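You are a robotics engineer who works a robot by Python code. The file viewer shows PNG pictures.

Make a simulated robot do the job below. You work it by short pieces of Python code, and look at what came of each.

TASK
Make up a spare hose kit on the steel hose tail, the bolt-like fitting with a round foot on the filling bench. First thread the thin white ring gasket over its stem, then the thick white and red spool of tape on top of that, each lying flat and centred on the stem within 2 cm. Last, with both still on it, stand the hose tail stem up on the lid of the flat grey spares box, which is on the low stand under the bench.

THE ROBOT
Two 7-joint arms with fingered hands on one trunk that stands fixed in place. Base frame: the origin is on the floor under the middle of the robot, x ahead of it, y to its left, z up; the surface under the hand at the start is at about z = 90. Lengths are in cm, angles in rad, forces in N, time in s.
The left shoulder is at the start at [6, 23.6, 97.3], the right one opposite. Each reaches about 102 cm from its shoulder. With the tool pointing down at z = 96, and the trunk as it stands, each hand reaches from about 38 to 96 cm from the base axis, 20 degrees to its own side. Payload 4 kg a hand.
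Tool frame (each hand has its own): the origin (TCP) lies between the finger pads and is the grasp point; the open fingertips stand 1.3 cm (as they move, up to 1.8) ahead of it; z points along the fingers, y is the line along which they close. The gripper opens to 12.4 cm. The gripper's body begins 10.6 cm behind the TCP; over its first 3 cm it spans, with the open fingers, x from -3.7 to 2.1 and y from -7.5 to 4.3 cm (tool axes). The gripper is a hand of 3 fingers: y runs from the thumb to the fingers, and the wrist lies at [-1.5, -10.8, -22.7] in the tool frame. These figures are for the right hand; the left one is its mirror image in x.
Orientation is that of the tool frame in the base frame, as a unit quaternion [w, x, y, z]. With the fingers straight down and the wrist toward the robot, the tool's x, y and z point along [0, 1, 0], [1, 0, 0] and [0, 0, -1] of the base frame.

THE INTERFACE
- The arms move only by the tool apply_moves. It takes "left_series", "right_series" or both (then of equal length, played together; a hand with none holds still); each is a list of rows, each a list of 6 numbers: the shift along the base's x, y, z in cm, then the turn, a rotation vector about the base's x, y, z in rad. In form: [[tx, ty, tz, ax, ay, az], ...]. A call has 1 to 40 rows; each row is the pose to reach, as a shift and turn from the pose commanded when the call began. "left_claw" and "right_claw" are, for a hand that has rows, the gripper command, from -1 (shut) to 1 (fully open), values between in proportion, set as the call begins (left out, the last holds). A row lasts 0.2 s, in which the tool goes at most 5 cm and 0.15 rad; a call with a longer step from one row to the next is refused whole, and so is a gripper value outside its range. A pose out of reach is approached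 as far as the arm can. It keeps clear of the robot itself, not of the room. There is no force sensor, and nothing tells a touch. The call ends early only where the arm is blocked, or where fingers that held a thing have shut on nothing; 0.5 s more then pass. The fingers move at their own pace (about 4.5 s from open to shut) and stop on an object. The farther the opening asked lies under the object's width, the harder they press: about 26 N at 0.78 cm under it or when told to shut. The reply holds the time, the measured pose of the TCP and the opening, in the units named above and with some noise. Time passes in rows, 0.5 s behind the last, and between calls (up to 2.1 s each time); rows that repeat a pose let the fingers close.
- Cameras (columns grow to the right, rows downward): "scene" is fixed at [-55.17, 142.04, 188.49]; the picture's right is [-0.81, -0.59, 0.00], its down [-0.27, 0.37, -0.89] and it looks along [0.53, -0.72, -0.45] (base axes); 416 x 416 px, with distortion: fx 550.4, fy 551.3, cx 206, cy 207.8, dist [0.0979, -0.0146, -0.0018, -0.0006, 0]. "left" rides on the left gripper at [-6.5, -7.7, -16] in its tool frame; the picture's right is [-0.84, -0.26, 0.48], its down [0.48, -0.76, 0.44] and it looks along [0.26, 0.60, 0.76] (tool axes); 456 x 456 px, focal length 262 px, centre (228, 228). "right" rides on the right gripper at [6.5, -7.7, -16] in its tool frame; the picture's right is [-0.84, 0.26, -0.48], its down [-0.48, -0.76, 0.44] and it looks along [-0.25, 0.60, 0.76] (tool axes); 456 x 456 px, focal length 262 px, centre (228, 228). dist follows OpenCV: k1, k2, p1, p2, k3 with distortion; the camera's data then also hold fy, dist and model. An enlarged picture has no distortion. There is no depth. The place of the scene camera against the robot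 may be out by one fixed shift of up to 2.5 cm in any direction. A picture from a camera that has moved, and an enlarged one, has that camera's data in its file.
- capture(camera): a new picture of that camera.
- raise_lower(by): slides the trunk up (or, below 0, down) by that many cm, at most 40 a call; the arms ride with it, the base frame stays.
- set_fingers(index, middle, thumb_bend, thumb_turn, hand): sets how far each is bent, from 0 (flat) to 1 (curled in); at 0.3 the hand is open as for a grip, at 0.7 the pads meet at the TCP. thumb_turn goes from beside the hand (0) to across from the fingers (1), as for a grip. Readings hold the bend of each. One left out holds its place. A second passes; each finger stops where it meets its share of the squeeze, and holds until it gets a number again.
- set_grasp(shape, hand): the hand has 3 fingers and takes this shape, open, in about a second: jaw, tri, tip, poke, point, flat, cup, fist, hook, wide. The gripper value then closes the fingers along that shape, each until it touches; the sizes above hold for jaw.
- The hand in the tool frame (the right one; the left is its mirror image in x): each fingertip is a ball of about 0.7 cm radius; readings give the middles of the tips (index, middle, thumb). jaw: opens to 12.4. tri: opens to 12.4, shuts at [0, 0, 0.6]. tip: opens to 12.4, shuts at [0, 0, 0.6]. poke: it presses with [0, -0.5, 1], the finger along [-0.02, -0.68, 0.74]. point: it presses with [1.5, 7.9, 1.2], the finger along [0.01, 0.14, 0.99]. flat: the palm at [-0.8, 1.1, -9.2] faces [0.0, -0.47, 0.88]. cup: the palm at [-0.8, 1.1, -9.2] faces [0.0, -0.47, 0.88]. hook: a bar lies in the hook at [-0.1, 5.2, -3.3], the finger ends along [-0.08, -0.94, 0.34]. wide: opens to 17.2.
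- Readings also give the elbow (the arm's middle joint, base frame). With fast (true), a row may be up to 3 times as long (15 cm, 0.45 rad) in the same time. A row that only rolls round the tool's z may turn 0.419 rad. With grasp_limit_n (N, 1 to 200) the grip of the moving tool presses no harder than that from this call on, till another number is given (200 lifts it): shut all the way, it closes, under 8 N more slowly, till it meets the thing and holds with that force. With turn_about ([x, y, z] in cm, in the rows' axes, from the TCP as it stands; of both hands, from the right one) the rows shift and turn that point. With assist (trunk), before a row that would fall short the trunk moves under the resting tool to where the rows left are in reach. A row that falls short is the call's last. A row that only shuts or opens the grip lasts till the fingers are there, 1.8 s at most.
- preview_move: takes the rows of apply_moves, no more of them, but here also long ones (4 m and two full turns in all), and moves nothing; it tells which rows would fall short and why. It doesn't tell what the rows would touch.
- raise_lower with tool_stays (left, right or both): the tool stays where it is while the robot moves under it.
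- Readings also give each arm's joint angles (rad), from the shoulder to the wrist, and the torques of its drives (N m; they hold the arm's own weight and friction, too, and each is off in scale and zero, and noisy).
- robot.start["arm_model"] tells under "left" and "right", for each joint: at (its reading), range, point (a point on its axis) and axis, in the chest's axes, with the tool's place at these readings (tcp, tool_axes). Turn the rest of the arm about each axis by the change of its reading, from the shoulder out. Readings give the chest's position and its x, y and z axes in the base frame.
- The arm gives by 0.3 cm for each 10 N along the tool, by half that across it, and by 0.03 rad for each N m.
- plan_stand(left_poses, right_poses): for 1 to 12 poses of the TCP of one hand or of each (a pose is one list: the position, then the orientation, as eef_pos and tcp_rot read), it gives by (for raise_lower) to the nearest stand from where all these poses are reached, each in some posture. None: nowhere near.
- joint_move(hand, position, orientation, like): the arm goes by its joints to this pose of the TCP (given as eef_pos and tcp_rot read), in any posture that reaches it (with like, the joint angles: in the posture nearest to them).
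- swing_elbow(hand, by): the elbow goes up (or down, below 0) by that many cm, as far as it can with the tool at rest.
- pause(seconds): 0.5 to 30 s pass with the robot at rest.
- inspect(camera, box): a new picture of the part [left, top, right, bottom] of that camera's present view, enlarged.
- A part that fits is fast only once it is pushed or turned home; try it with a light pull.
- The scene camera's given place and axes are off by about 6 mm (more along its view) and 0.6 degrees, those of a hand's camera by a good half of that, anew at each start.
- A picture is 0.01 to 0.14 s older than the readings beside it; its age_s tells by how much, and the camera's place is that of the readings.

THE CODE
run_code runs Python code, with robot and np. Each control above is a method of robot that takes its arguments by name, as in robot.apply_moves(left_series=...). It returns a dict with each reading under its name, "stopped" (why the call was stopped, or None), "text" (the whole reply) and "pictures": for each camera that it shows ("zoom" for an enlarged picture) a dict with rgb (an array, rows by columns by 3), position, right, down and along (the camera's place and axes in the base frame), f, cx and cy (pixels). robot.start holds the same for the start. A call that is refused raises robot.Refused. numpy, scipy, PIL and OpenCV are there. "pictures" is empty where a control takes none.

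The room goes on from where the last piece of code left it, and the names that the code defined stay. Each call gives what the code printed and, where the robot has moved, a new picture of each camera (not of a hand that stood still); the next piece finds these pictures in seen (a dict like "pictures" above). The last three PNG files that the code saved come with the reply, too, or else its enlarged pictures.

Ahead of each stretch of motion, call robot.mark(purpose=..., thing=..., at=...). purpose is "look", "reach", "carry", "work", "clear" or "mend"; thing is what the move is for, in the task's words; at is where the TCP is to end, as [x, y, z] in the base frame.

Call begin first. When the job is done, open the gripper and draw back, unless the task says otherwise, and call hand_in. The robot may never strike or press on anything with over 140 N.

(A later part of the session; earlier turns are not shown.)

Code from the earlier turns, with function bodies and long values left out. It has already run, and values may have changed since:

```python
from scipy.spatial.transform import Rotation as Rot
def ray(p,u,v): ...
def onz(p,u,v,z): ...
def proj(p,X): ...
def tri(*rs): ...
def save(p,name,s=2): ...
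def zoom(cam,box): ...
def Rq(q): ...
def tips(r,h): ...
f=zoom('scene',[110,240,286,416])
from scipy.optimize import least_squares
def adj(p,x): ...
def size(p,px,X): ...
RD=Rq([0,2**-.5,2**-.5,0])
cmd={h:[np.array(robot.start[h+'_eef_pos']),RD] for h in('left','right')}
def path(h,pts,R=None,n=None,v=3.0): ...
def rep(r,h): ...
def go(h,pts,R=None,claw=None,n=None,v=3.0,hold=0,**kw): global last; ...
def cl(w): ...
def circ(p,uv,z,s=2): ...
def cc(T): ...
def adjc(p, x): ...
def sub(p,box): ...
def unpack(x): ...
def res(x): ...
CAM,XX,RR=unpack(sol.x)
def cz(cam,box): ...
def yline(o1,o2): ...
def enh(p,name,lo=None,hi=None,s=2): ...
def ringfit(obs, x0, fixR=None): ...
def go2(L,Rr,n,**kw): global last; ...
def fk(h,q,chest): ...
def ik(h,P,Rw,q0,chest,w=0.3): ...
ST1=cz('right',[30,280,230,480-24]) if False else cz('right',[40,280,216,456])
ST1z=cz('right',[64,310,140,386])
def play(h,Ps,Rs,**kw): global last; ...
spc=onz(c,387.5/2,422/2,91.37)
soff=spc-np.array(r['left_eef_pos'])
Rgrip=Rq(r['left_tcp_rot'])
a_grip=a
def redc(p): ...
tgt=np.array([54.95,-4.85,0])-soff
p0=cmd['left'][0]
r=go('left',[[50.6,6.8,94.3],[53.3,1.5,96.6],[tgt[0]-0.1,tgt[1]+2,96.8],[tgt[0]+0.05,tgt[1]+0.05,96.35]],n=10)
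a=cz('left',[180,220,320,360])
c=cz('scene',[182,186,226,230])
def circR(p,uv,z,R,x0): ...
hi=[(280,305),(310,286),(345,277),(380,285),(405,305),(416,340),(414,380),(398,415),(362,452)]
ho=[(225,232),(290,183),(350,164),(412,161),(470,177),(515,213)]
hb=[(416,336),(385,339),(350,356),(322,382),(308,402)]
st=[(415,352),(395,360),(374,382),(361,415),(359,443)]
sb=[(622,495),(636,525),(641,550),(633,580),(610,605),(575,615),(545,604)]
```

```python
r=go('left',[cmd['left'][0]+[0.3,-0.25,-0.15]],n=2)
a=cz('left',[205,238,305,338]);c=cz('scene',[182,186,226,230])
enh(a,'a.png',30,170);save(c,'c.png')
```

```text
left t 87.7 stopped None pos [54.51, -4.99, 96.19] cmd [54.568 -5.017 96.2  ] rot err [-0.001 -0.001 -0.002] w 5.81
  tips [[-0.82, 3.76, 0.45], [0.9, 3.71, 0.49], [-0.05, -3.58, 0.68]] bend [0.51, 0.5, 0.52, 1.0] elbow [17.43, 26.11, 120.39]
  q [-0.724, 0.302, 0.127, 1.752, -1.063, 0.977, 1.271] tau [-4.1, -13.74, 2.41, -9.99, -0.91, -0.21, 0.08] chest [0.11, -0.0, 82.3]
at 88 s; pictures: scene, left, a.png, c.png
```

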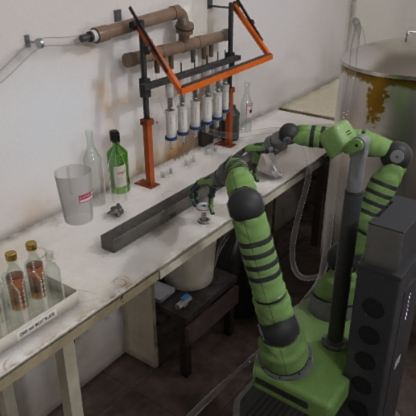

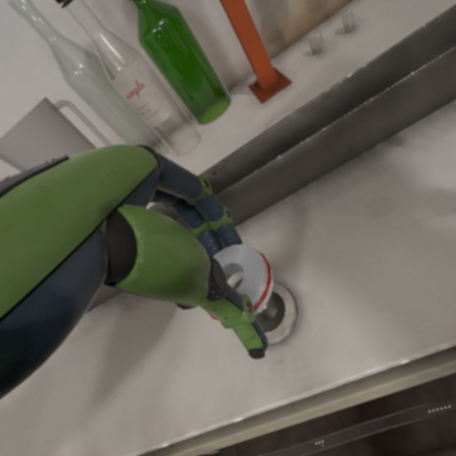

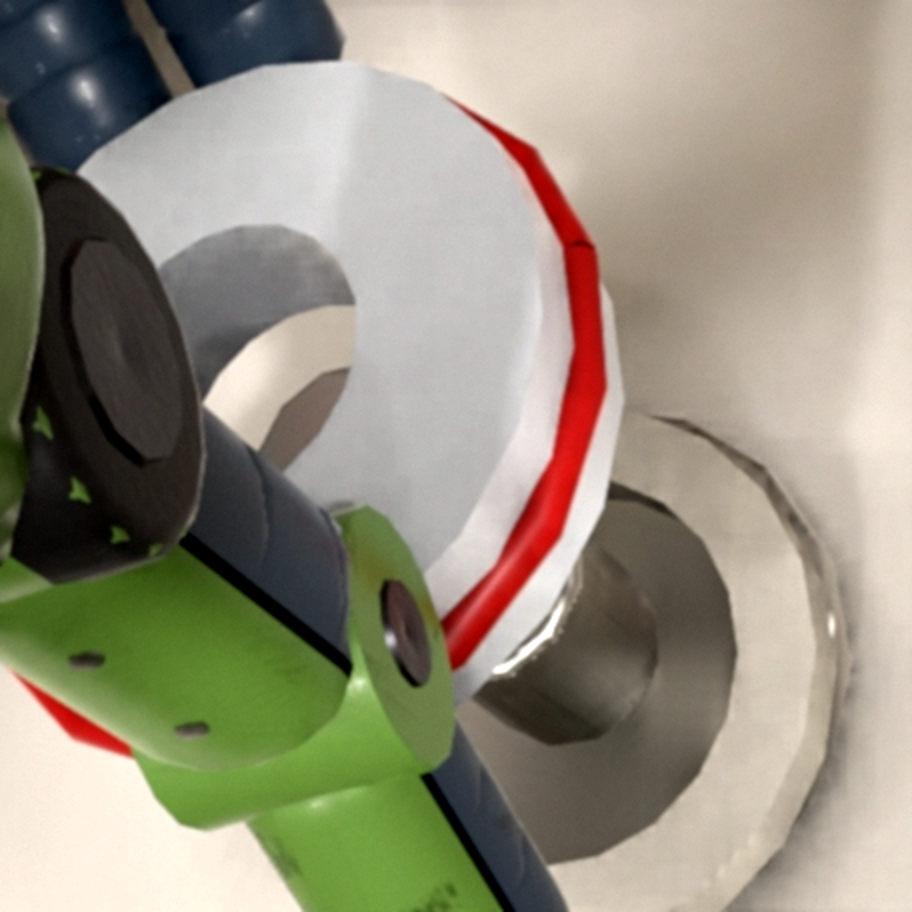

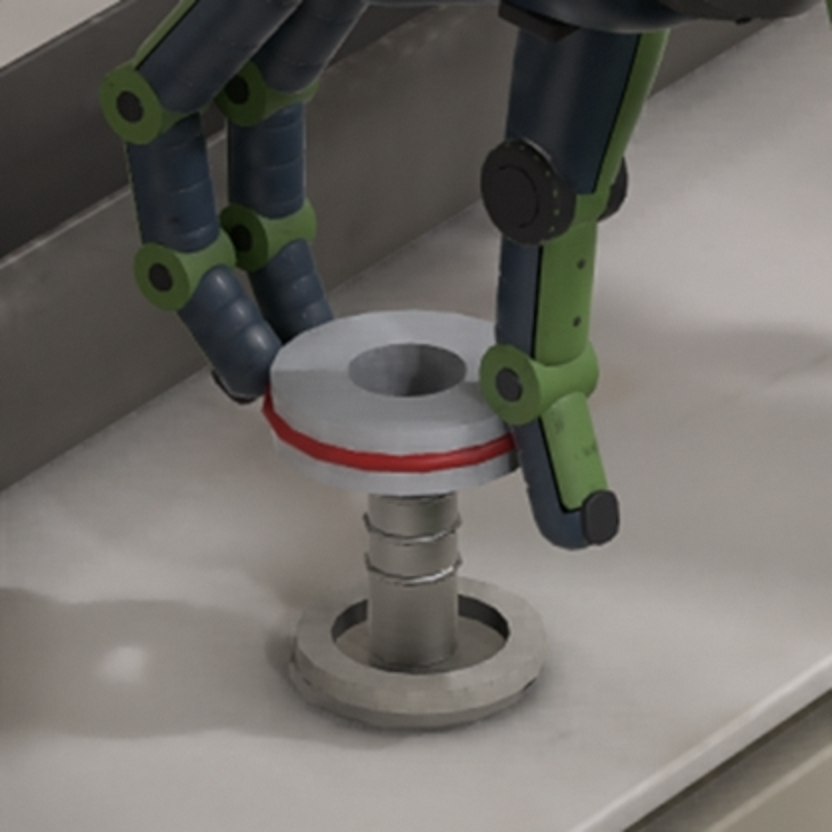

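```python
r=go('left',[cmd['left'][0]+[-0.02,-0.16,-0.25],cmd['left'][0]+[-0.04,-0.16,-1.3]],n=4)
a=cz('left',[205,238,305,338]);c=cz('scene',[182,186,226,230])
enh(a,'a.png',30,170);save(c,'c.png')
```

```text
left t 88.7 stopped None pos [54.49, -5.02, 94.85] cmd [54.528 -5.177 94.9  ] rot err [-0.001 -0.001 -0.002] w 5.81
  tips [[-0.82, 3.76, 0.45], [0.9, 3.71, 0.49], [-0.05, -3.58, 0.68]] bend [0.51, 0.5, 0.52, 1.0] elbow [17.36, 26.11, 120.35]
  q [-0.726, 0.309, 0.122, 1.777, -1.082, 0.958, 1.302] tau [-3.61, -14.17, 2.34, -9.75, -0.98, -0.32, 0.1] chest [0.11, -0.0, 82.3]
at 89 s; pictures: scene, left, a.png, c.png
```

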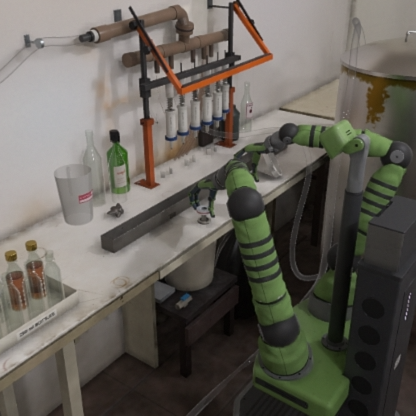

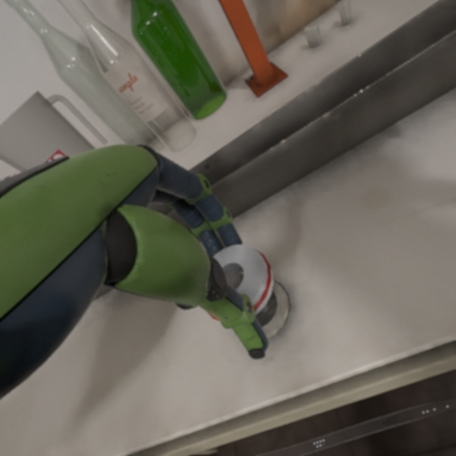

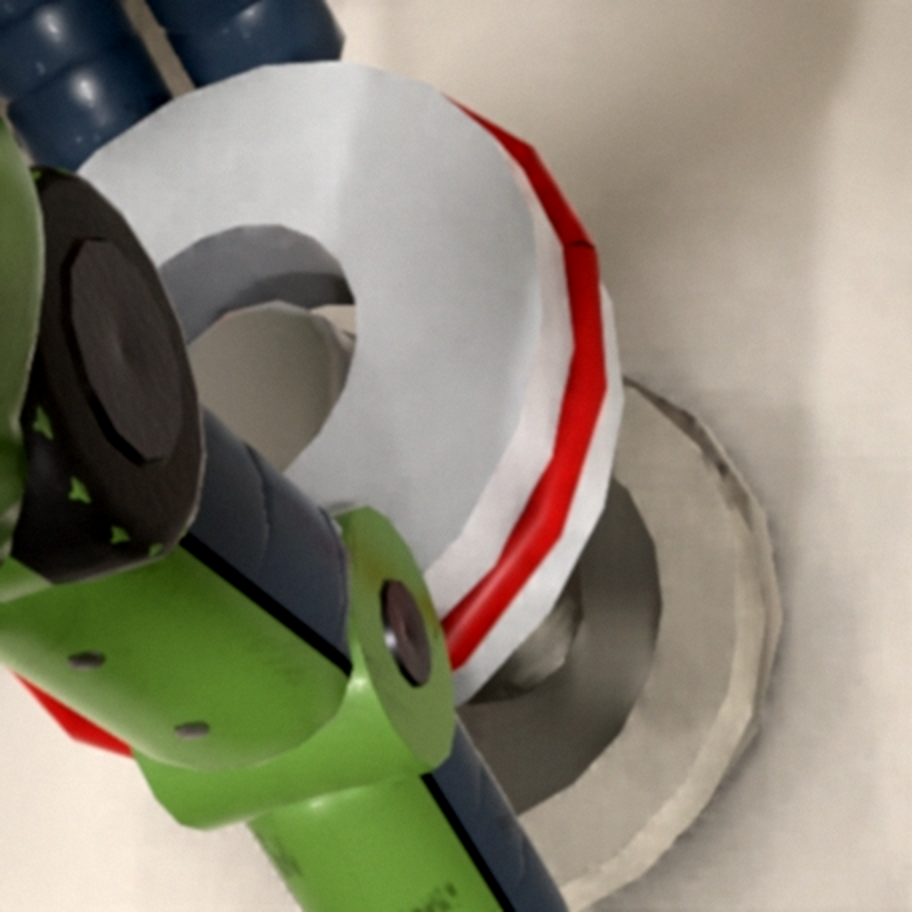

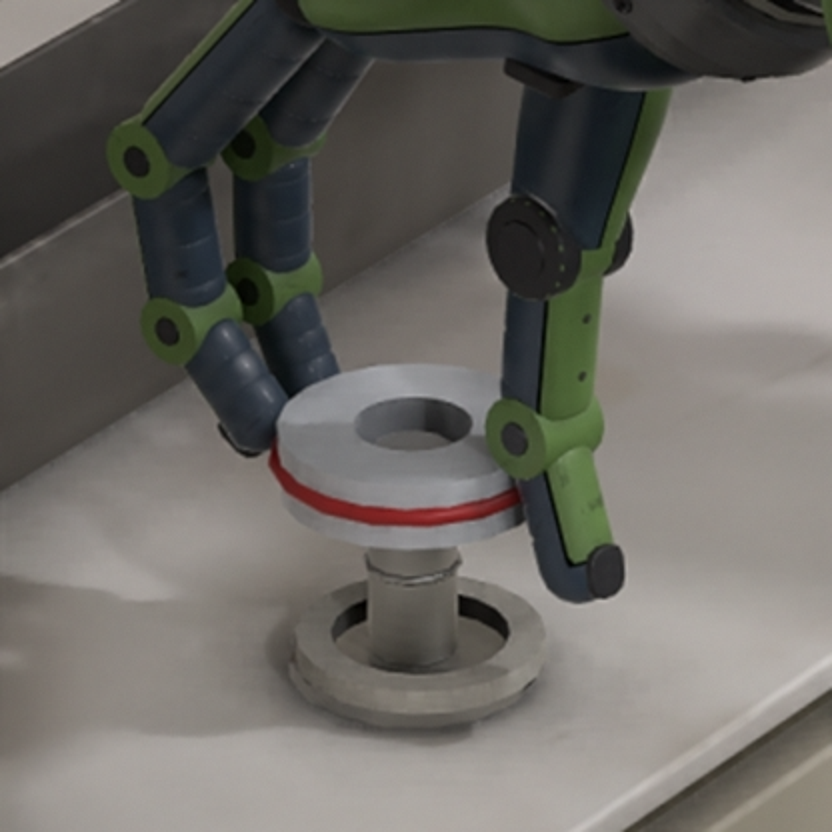

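```python
p0=cmd['left'][0]
r=go('left',[[p0[0],p0[1],92.02]],R=Rot.from_rotvec([0,-0.135,0])*RD,n=5)
print(tips(r,'left'))
c0=cz('scene',[182,186,226,230])
robot.mark(purpose='clear',thing='thick white and red spool of tape',at=[53,20,102])
r=go('left',[cmd['left'][0]],n=1,claw=cl(7.8))
a=cz('left',[190,225,310,345]);c=cz('scene',[182,186,226,230])
save(c0,'b.png');save(a,'a.png');save(c,'c.png')
```

```text
left t 90.1 stopped None pos [54.48, -5.16, 92.04] cmd [54.528 -5.177 92.02 ] rot err [ 0.001 -0.002  0.002] w 5.95
  tips [[-0.82, 3.76, 0.45], [0.9, 3.71, 0.49], [-0.02, -3.6, 0.78]] bend [0.51, 0.5, 0.51, 1.0] elbow [18.26, 25.54, 120.38]
  q [-0.71, 0.332, 0.113, 1.812, -1.082, 0.923, 1.326] tau [-4.03, -14.0, 3.05, -9.94, -0.78, -0.24, 0.03] chest [0.11, -0.0, 82.3]
[[58.267 -5.974 92.108]
 [58.221 -4.254 92.063]
 [51.021 -5.184 90.775]]
left t 91.5 stopped None pos [54.48, -5.18, 92.05] cmd [54.528 -5.177 92.02 ] rot err [ 0.002 -0.002 -0.001] w 7.77
  tips [[-0.87, 4.58, 0.51], [0.92, 4.56, 0.46], [-0.01, -4.65, 0.48]] bend [0.45, 0.45, 0.45, 0.99] elbow [18.26, 25.54, 120.38]
  q [-0.71, 0.332, 0.113, 1.812, -1.082, 0.923, 1.326] tau [-4.33, -15.1, 2.61, -9.7, -0.92, -0.26, 0.08] chest [0.11, -0.0, 82.3]
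at 92 s; pictures: scene, left, b.png, a.png, c.png
```

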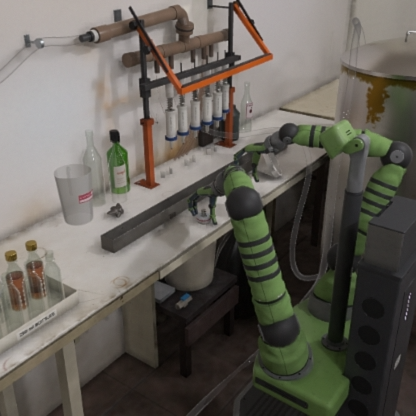

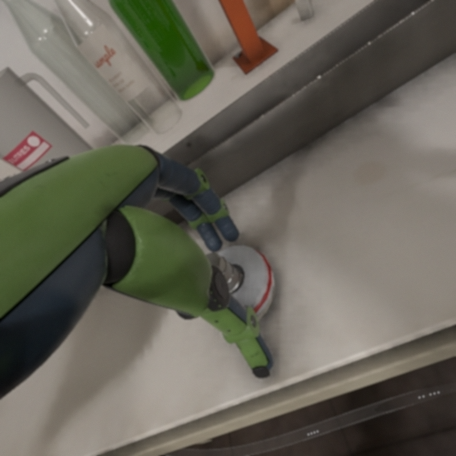

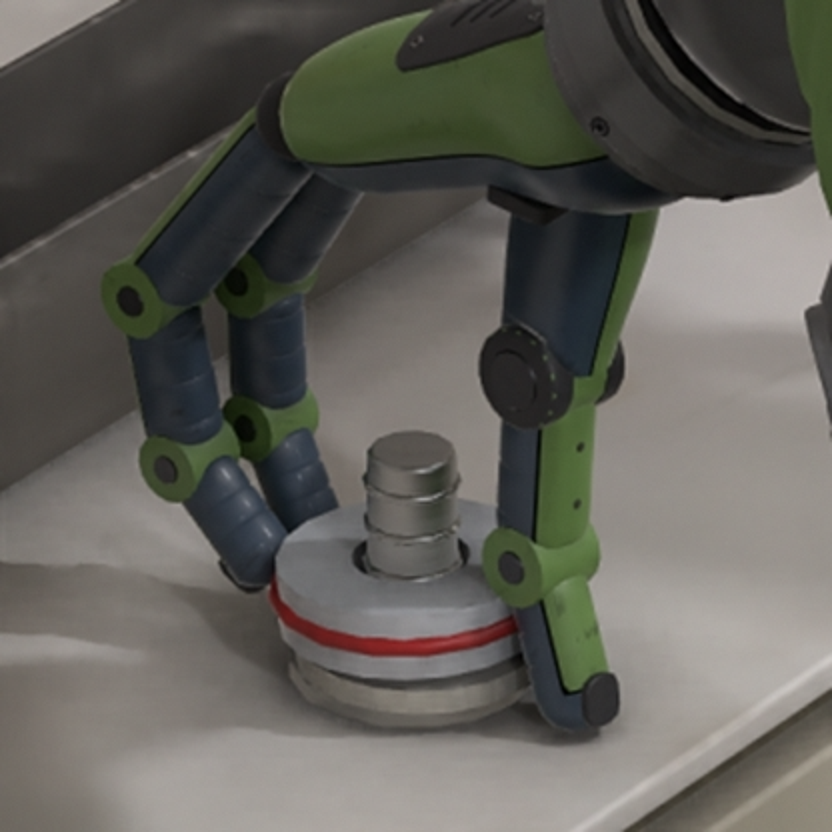

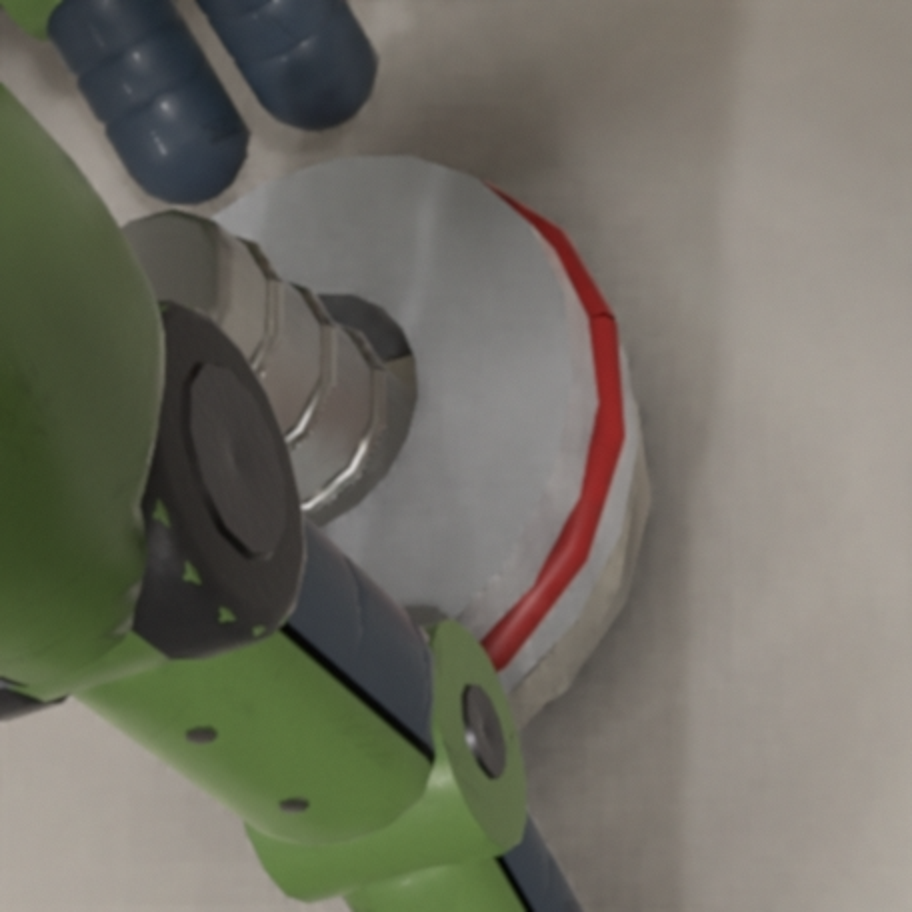

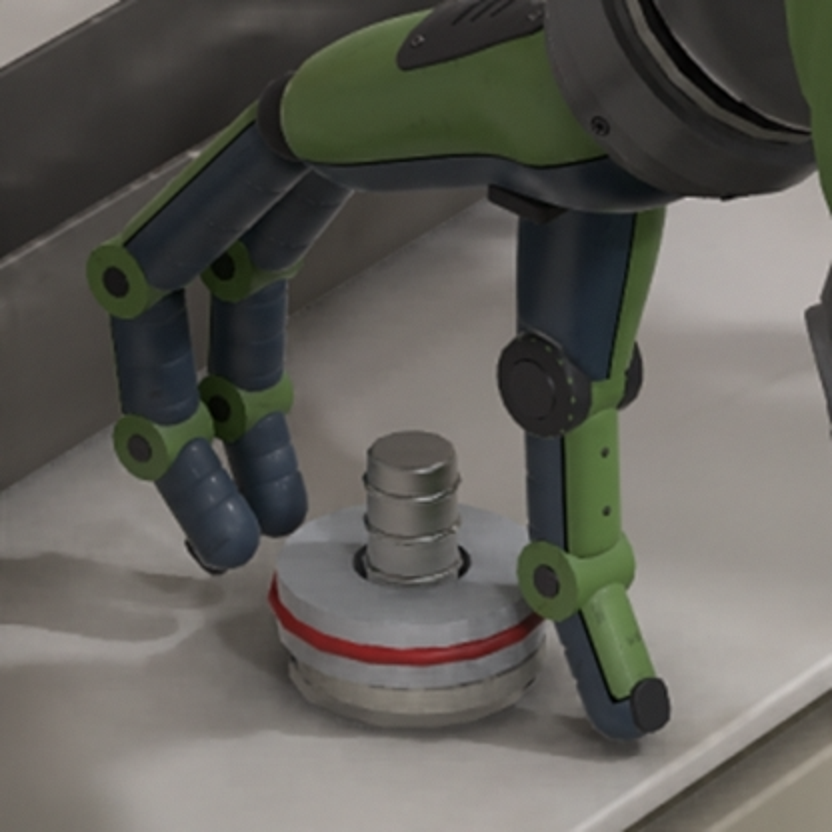

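```python
Es=adjc(zoom('scene',[140,260,210,330]),CAM['s']);Fs=adjc(f,CAM['s'])
def T2(p1,uv1,p2,uv2): return tri(ray(p1,uv1[0]/2,uv1[1]/2),ray(p2,uv2[0]/2,uv2[1]/2))
print('box FL bottom',T2(Es,(241,517),ST1z,(369,46)))
print('box FR bottom',T2(Es,(414,372),ST1z,(852,223)))
print('blue top BL',T2(Es,(481,455),ST1z,(453,351)),'BR',T2(Es,(553,398),ST1z,(666,432)))
print('valve FR',T2(Es,(621,462),ST1z,(622,635)),'FL',T2(Es,(475,577),ST1z,(177,468)))
print('stand corner',T2(Es,(551,697),ST1,(63,476)))
print('panel foot',T2(Fs,(216,607),ST1,(32,467)))
for z in(36,37,38):
    print(z,circ(ST1,[(512,295),(521,360),(548,420),(595,475),(660,513),(730,529),(790,522)],z),circ(Fs,[(262,203),(280,225),(320,241),(365,246),(410,241),(455,224),(481,200)],z))
enh(Es,'a.png',0,160);G2=cz('scene',[150,215,260,325]);enh(G2,'b.png',0,170)
```

```text
box FL bottom (array([ 84.471, -10.475,  35.717]), [0.06745986665307493, 0.06745986665305982])
box FR bottom (array([ 85.084, -21.818,  35.676]), [0.043430636492570986, 0.04343063649251445])
blue top BL (array([ 76.044, -14.893,  39.655]), [0.08724732741592661, 0.08724732741591416]) BR (array([ 76.023, -19.306,  39.742]), [0.09706723543664145, 0.09706723543665381])
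valve FR (array([ 73.6  , -20.425,  37.066]), [0.0669812490303562, 0.066981249030342]) FL (array([ 73.632, -11.451,  37.069]), [0.04944926999940702, 0.04944926999943545])
stand corner (array([68.202, -9.089, 35.445]), [0.0673175866693089, 0.06731758666930976])
panel foot (array([85.429, -5.871,  0.128]), [0.1470130834394256, 0.14701308343946232])
36 (array([ 86.676, -34.64 ,  36.   ]), np.float64(11.705515390032474), np.float64(0.04942688151020639)) (array([ 86.921, -34.853,  36.   ]), np.float64(12.057037515975432), np.float64(0.10456993911831658))
37 (array([ 85.897, -34.287,  37.   ]), np.float64(11.52594499584883), np.float64(0.04866864026235022)) (array([ 85.997, -33.696,  37.   ]), np.float64(11.978383757050098), np.float64(0.10388777994186772))
38 (array([ 85.118, -33.934,  38.   ]), np.float64(11.346374601663522), np.float64(0.047910399014503065)) (array([ 85.072, -32.539,  38.   ]), np.float64(11.899729998123794), np.float64(0.10320562076542072))
at 92 s; pictures: a.png, b.png
```

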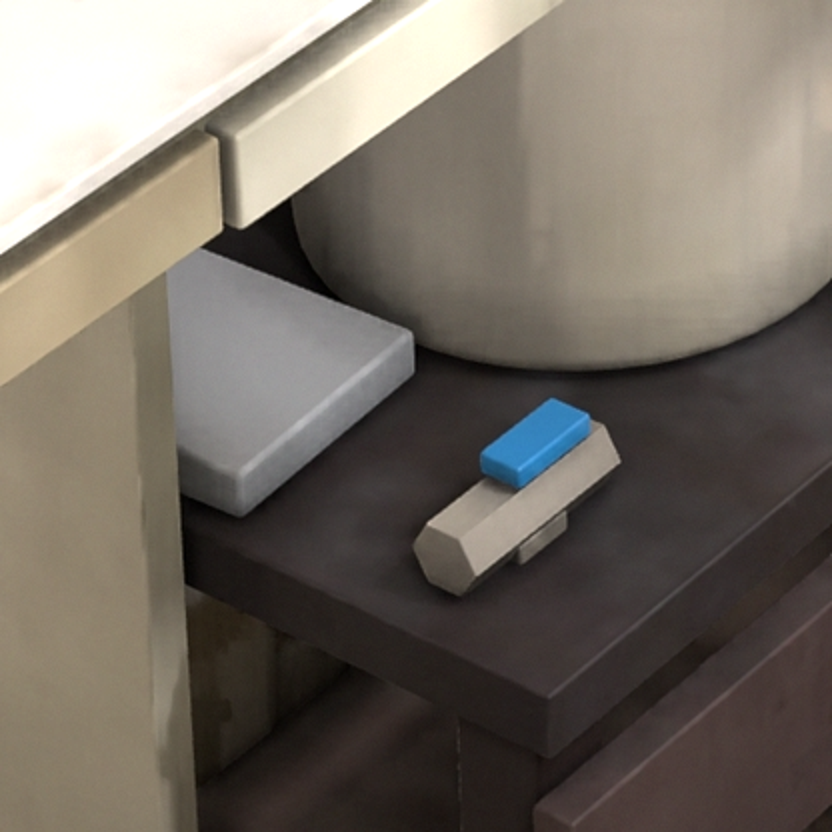

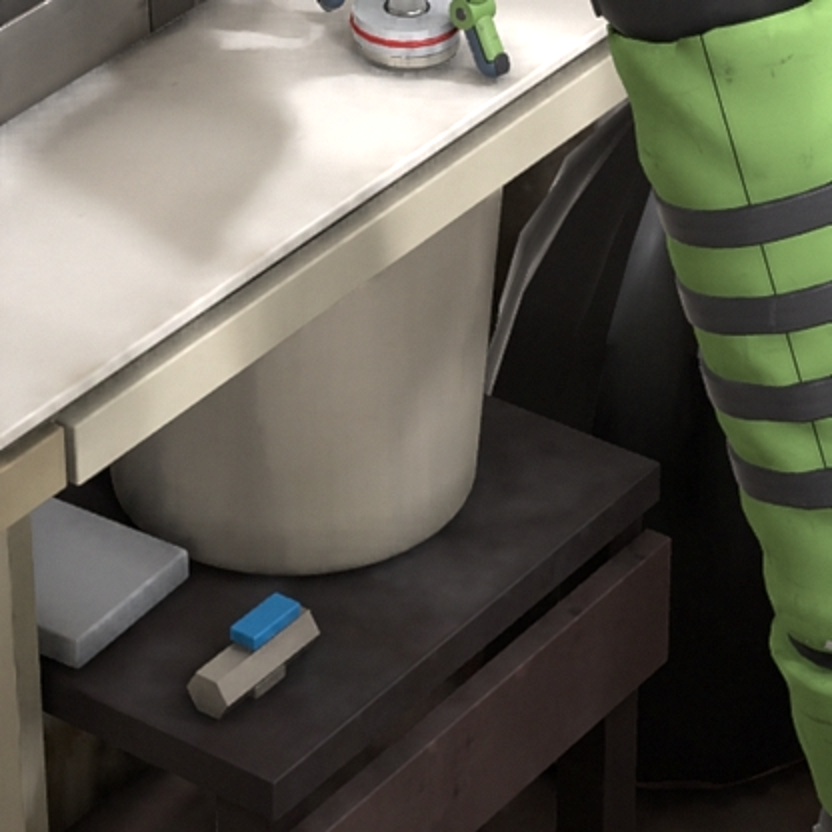

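```python
RS=Rot.from_rotvec([0,-0.32,0])*RD
robot.mark(purpose='reach',thing='steel hose tail',at=[54.5,-4.9,94.5])
n=20
Lrows,Lp,LR=path('left',[[54.5,-4.8,96.3],[54.3,-1,98.8],[53,20,102]],RD,13)
Rrows,Rp,RR_=path('right',[[53.2,-10,100.5],[54.45,-5.2,98.3],[54.5,-5.0,97.3]],RS,14)
Lrows=np.vstack([Lrows]+[Lrows[-1:]]*(n-13));Rrows=np.vstack([np.zeros((n-14,6)),Rrows])
r=robot.apply_moves(left_series=Lrows.tolist(),right_series=Rrows.tolist(),left_claw=1.0,right_claw=cl(3.3),grasp_limit_n=14)
cmd['left']=[Lp,LR];cmd['right']=[Rp,RR_];rep(r,'left');rep(r,'right');print(tips(r,'right'))
a=cz('right',[150,230,290,370]);c=cz('scene',[182,186,226,230])
save(a,'a.png');save(c,'c.png')
```

```text
left t 96.5 stopped None pos [53.05, 20.16, 101.77] cmd [ 53.  20. 102.] rot err [-0.001 -0.001  0.   ] w 11.72
  tips [[-0.83, 6.9, 0.4], [0.89, 6.94, 0.57], [0.04, -6.85, 0.24]] bend [0.3, 0.3, 0.16, 0.98] elbow [8.17, 36.74, 119.98]
  q [-0.419, -0.042, 0.005, 1.74, -0.625, 1.011, 0.525] tau [-3.12, -8.43, 3.36, -9.37, -0.56, -0.51, 0.14] chest [0.12, 0.08, 82.3]
right t 96.5 stopped None pos [54.55, -4.93, 97.21] cmd [54.5 -5.  97.3] rot err [ 0.     0.002 -0.001] w 3.34
  tips [[0.79, 2.39, 0.56], [-0.89, 2.35, 0.5], [0.01, -2.37, 0.77]] bend [0.59, 0.59, 0.59, 1.0] elbow [11.82, -33.35, 120.84]
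  q [-0.408, 0.079, 0.33, 1.988, -1.26, 0.843, 1.34] tau [-3.61, -9.89, 3.62, -7.96, -0.45, 0.0, -0.38] chest [0.12, 0.08, 82.3]
[[56.996 -4.143 97.425]
 [56.937 -5.823 97.47 ]
 [52.54  -4.917 95.738]]
at 96 s; pictures: scene, right, left, a.png, c.png
```

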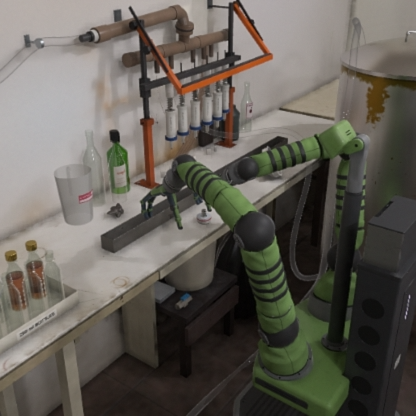

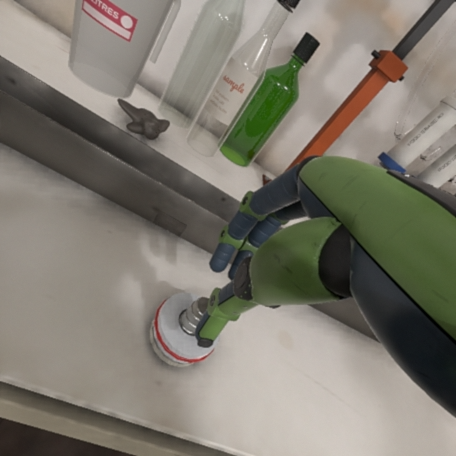

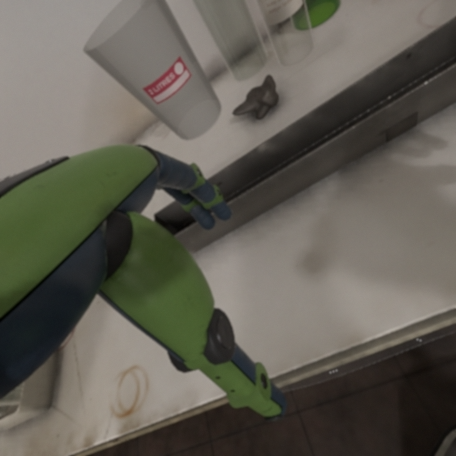

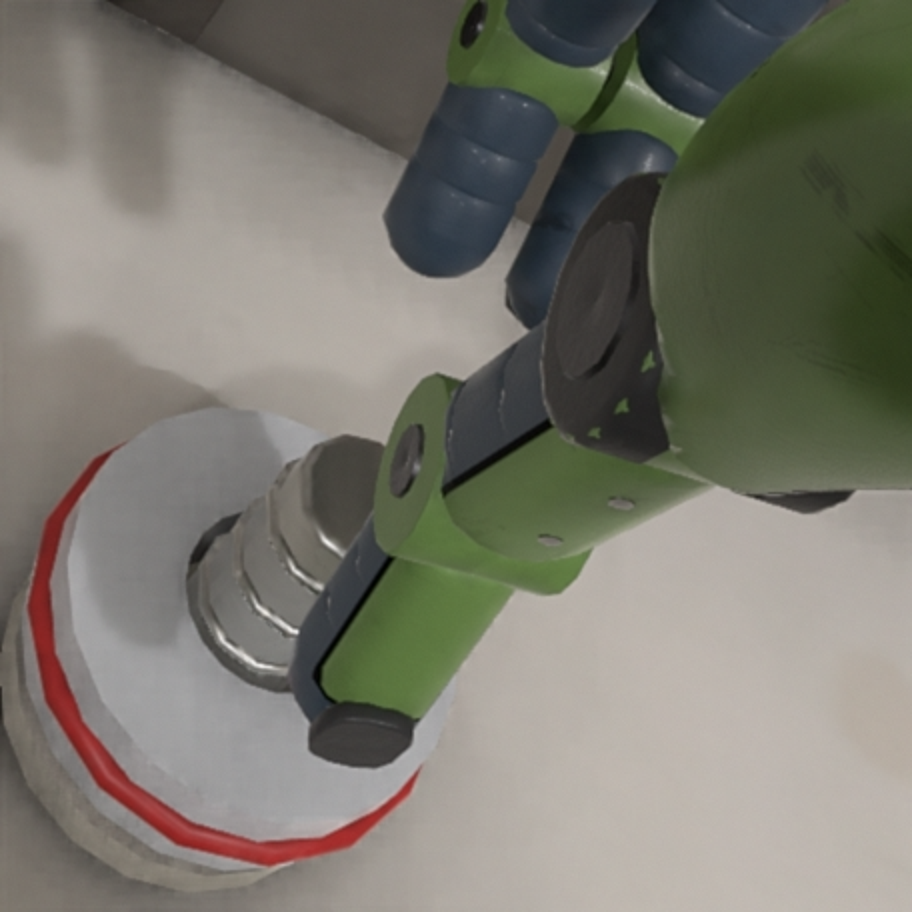

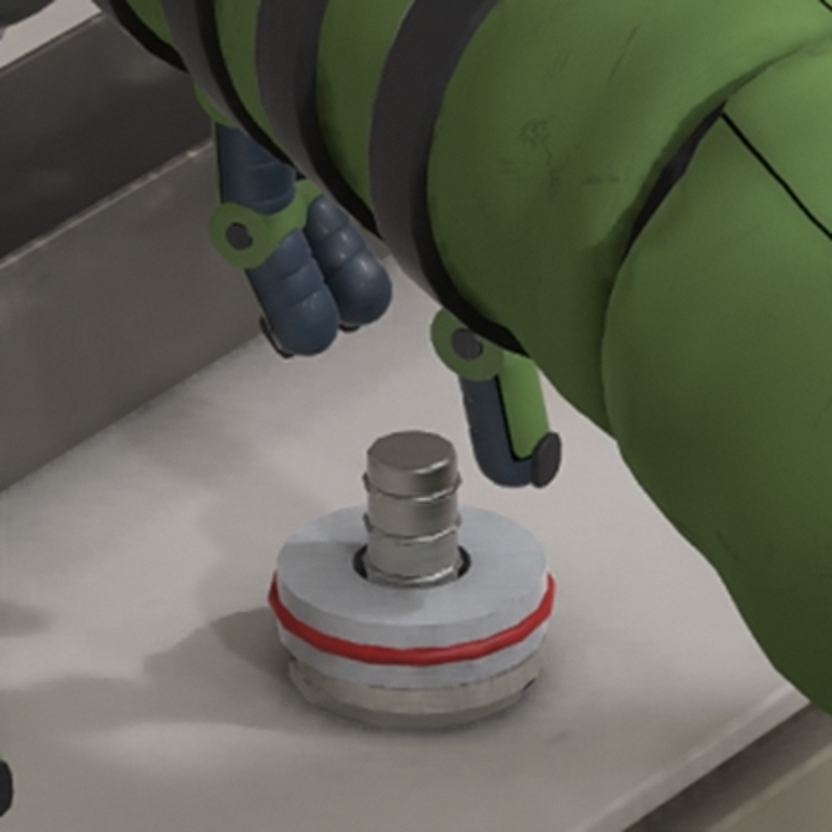

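```python
print(circR(a,[(125,443),(165,418),(215,407),(265,412),(315,432),(85,490),(70,560)],92.4,2.73,[55,-5]),circR(a,[(385,443),(345,434),(315,448),(302,480),(310,520),(335,548)],95.0,0.88,[55,-5]))
print(proj(c,tips(r,'right'))*2,proj(a,tips(r,'right'))*2)
RS=Rot.from_rotvec([0,-0.335,0])*RD
r=go('right',[[54.45,-4.92,94.78]],R=RS,n=5);print(tips(r,'right'))
a=cz('right',[150,230,290,370]);c=cz('scene',[182,186,226,230])
save(a,'a.png');save(c,'c.png')
```

```text
(array([55.182, -5.039]), np.float64(0.019783344443296554)) (array([55.094, -4.973]), np.float64(0.012196645487640418))
[[305.497 328.438]
 [358.661 296.641]
 [510.952 449.926]] [[433.977 236.364]
 [554.167 299.559]
 [361.369 665.765]]
right t 100.0 stopped None pos [54.51, -4.88, 94.71] cmd [54.45 -4.92 94.78] rot err [-0.001  0.001 -0.003] w 3.34
  tips [[0.79, 2.39, 0.56], [-0.89, 2.35, 0.5], [0.01, -2.37, 0.77]] bend [0.59, 0.59, 0.59, 1.0] elbow [12.15, -33.42, 120.66]
  q [-0.408, 0.087, 0.319, 2.053, -1.344, 0.815, 1.442] tau [-3.83, -9.16, 3.72, -8.15, -0.42, 0.14, -0.35] chest [0.12, 0.08, 82.3]
[[56.954 -4.097 94.964]
 [56.891 -5.777 95.009]
 [52.523 -4.865 93.206]]
at 100 s; pictures: scene, right, a.png, c.png
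```

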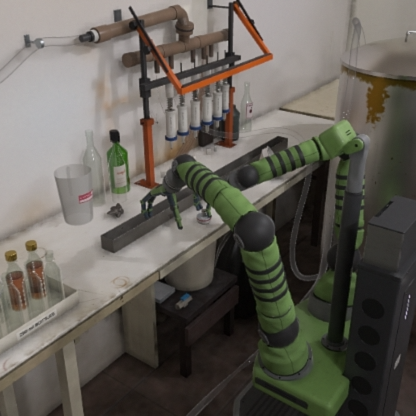

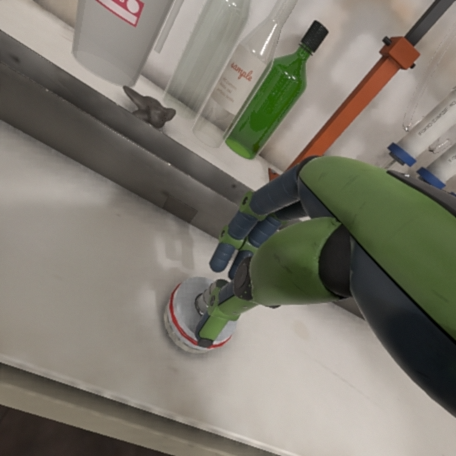

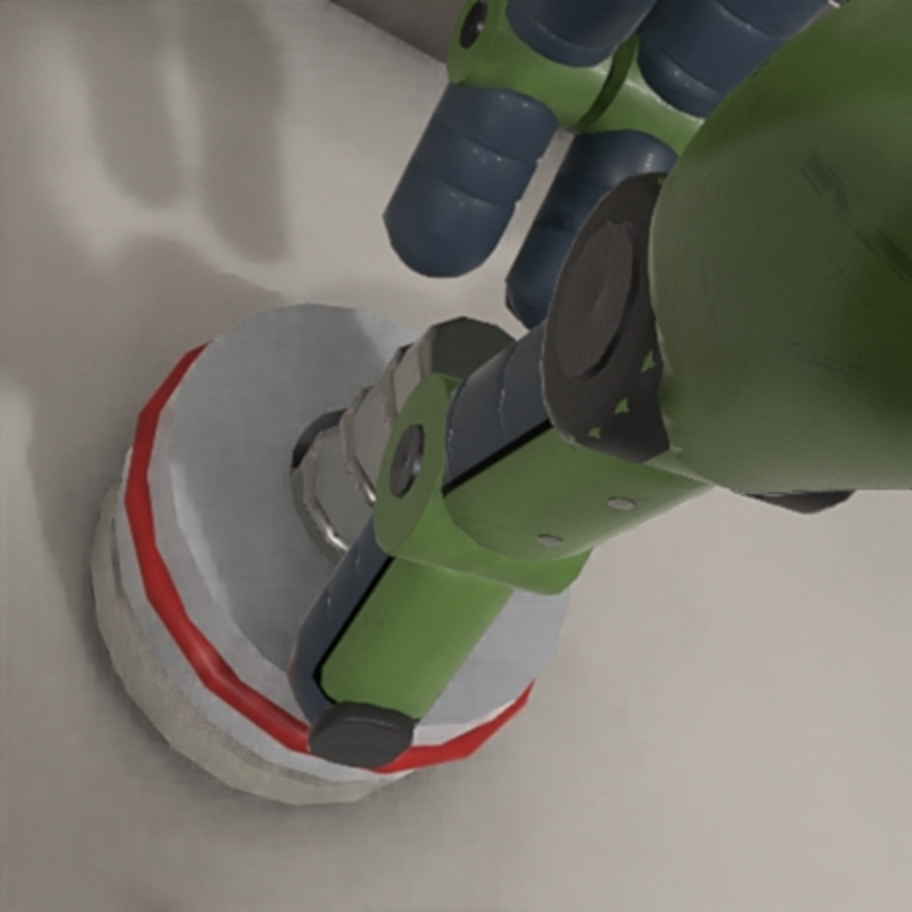

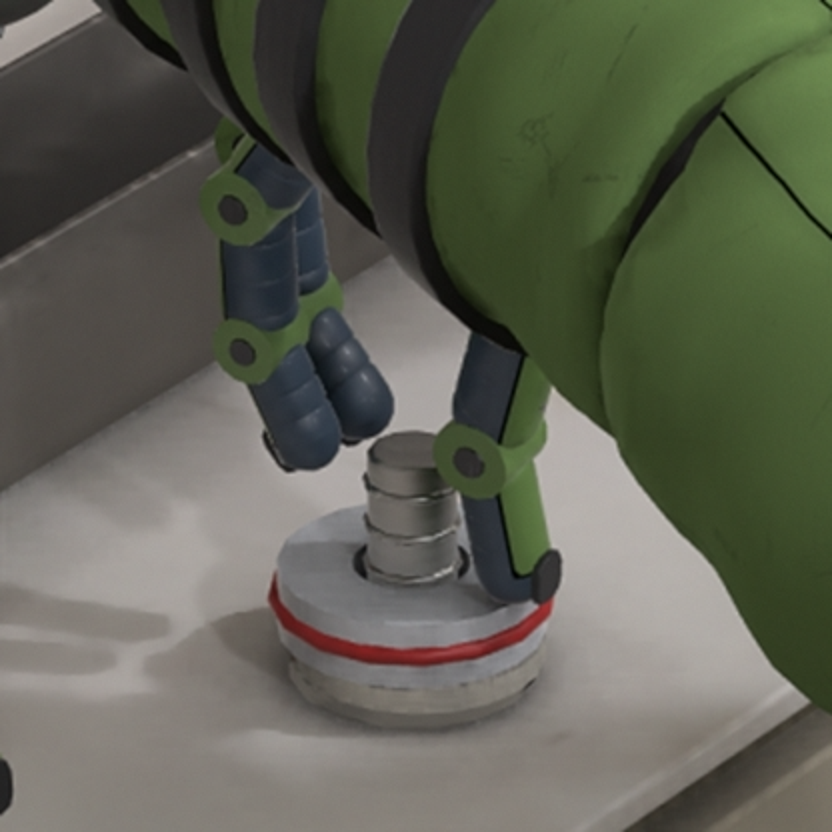

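```python
RS=Rot.from_rotvec([0,-0.295,0])*RD
r=go('right',[[54.42,-4.92,94.52]],R=RS,n=2,hold=2,claw=cl(0.9+0.35),grasp_limit_n=14);print(tips(r,'right'))
a_g=cz('right',[150,230,290,370]);c0=cz('scene',[182,186,226,230]);grip=r
save(a_g,'a.png');save(c0,'c.png')
```

```text
right t 103.3 stopped None pos [54.47, -4.98, 94.31] cmd [54.42 -4.92 94.52] rot err [-0.003  0.003 -0.002] w 1.6
  tips [[0.82, 1.45, 0.37], [-0.93, 1.8, 0.32], [-0.13, -1.2, 0.79]] bend [0.65, 0.64, 0.66, 1.0] elbow [12.51, -33.16, 120.86]
  q [-0.403, 0.098, 0.319, 2.032, -1.288, 0.822, 1.391] tau [-3.84, -10.2, 3.64, -8.15, -0.63, -0.1, -0.35] chest [0.13, 0.08, 82.3]
[[55.967 -4.163 94.372]
 [56.284 -5.913 94.525]
 [53.548 -5.111 93.208]]
at 103 s; pictures: scene, right, a.png, c.png
```

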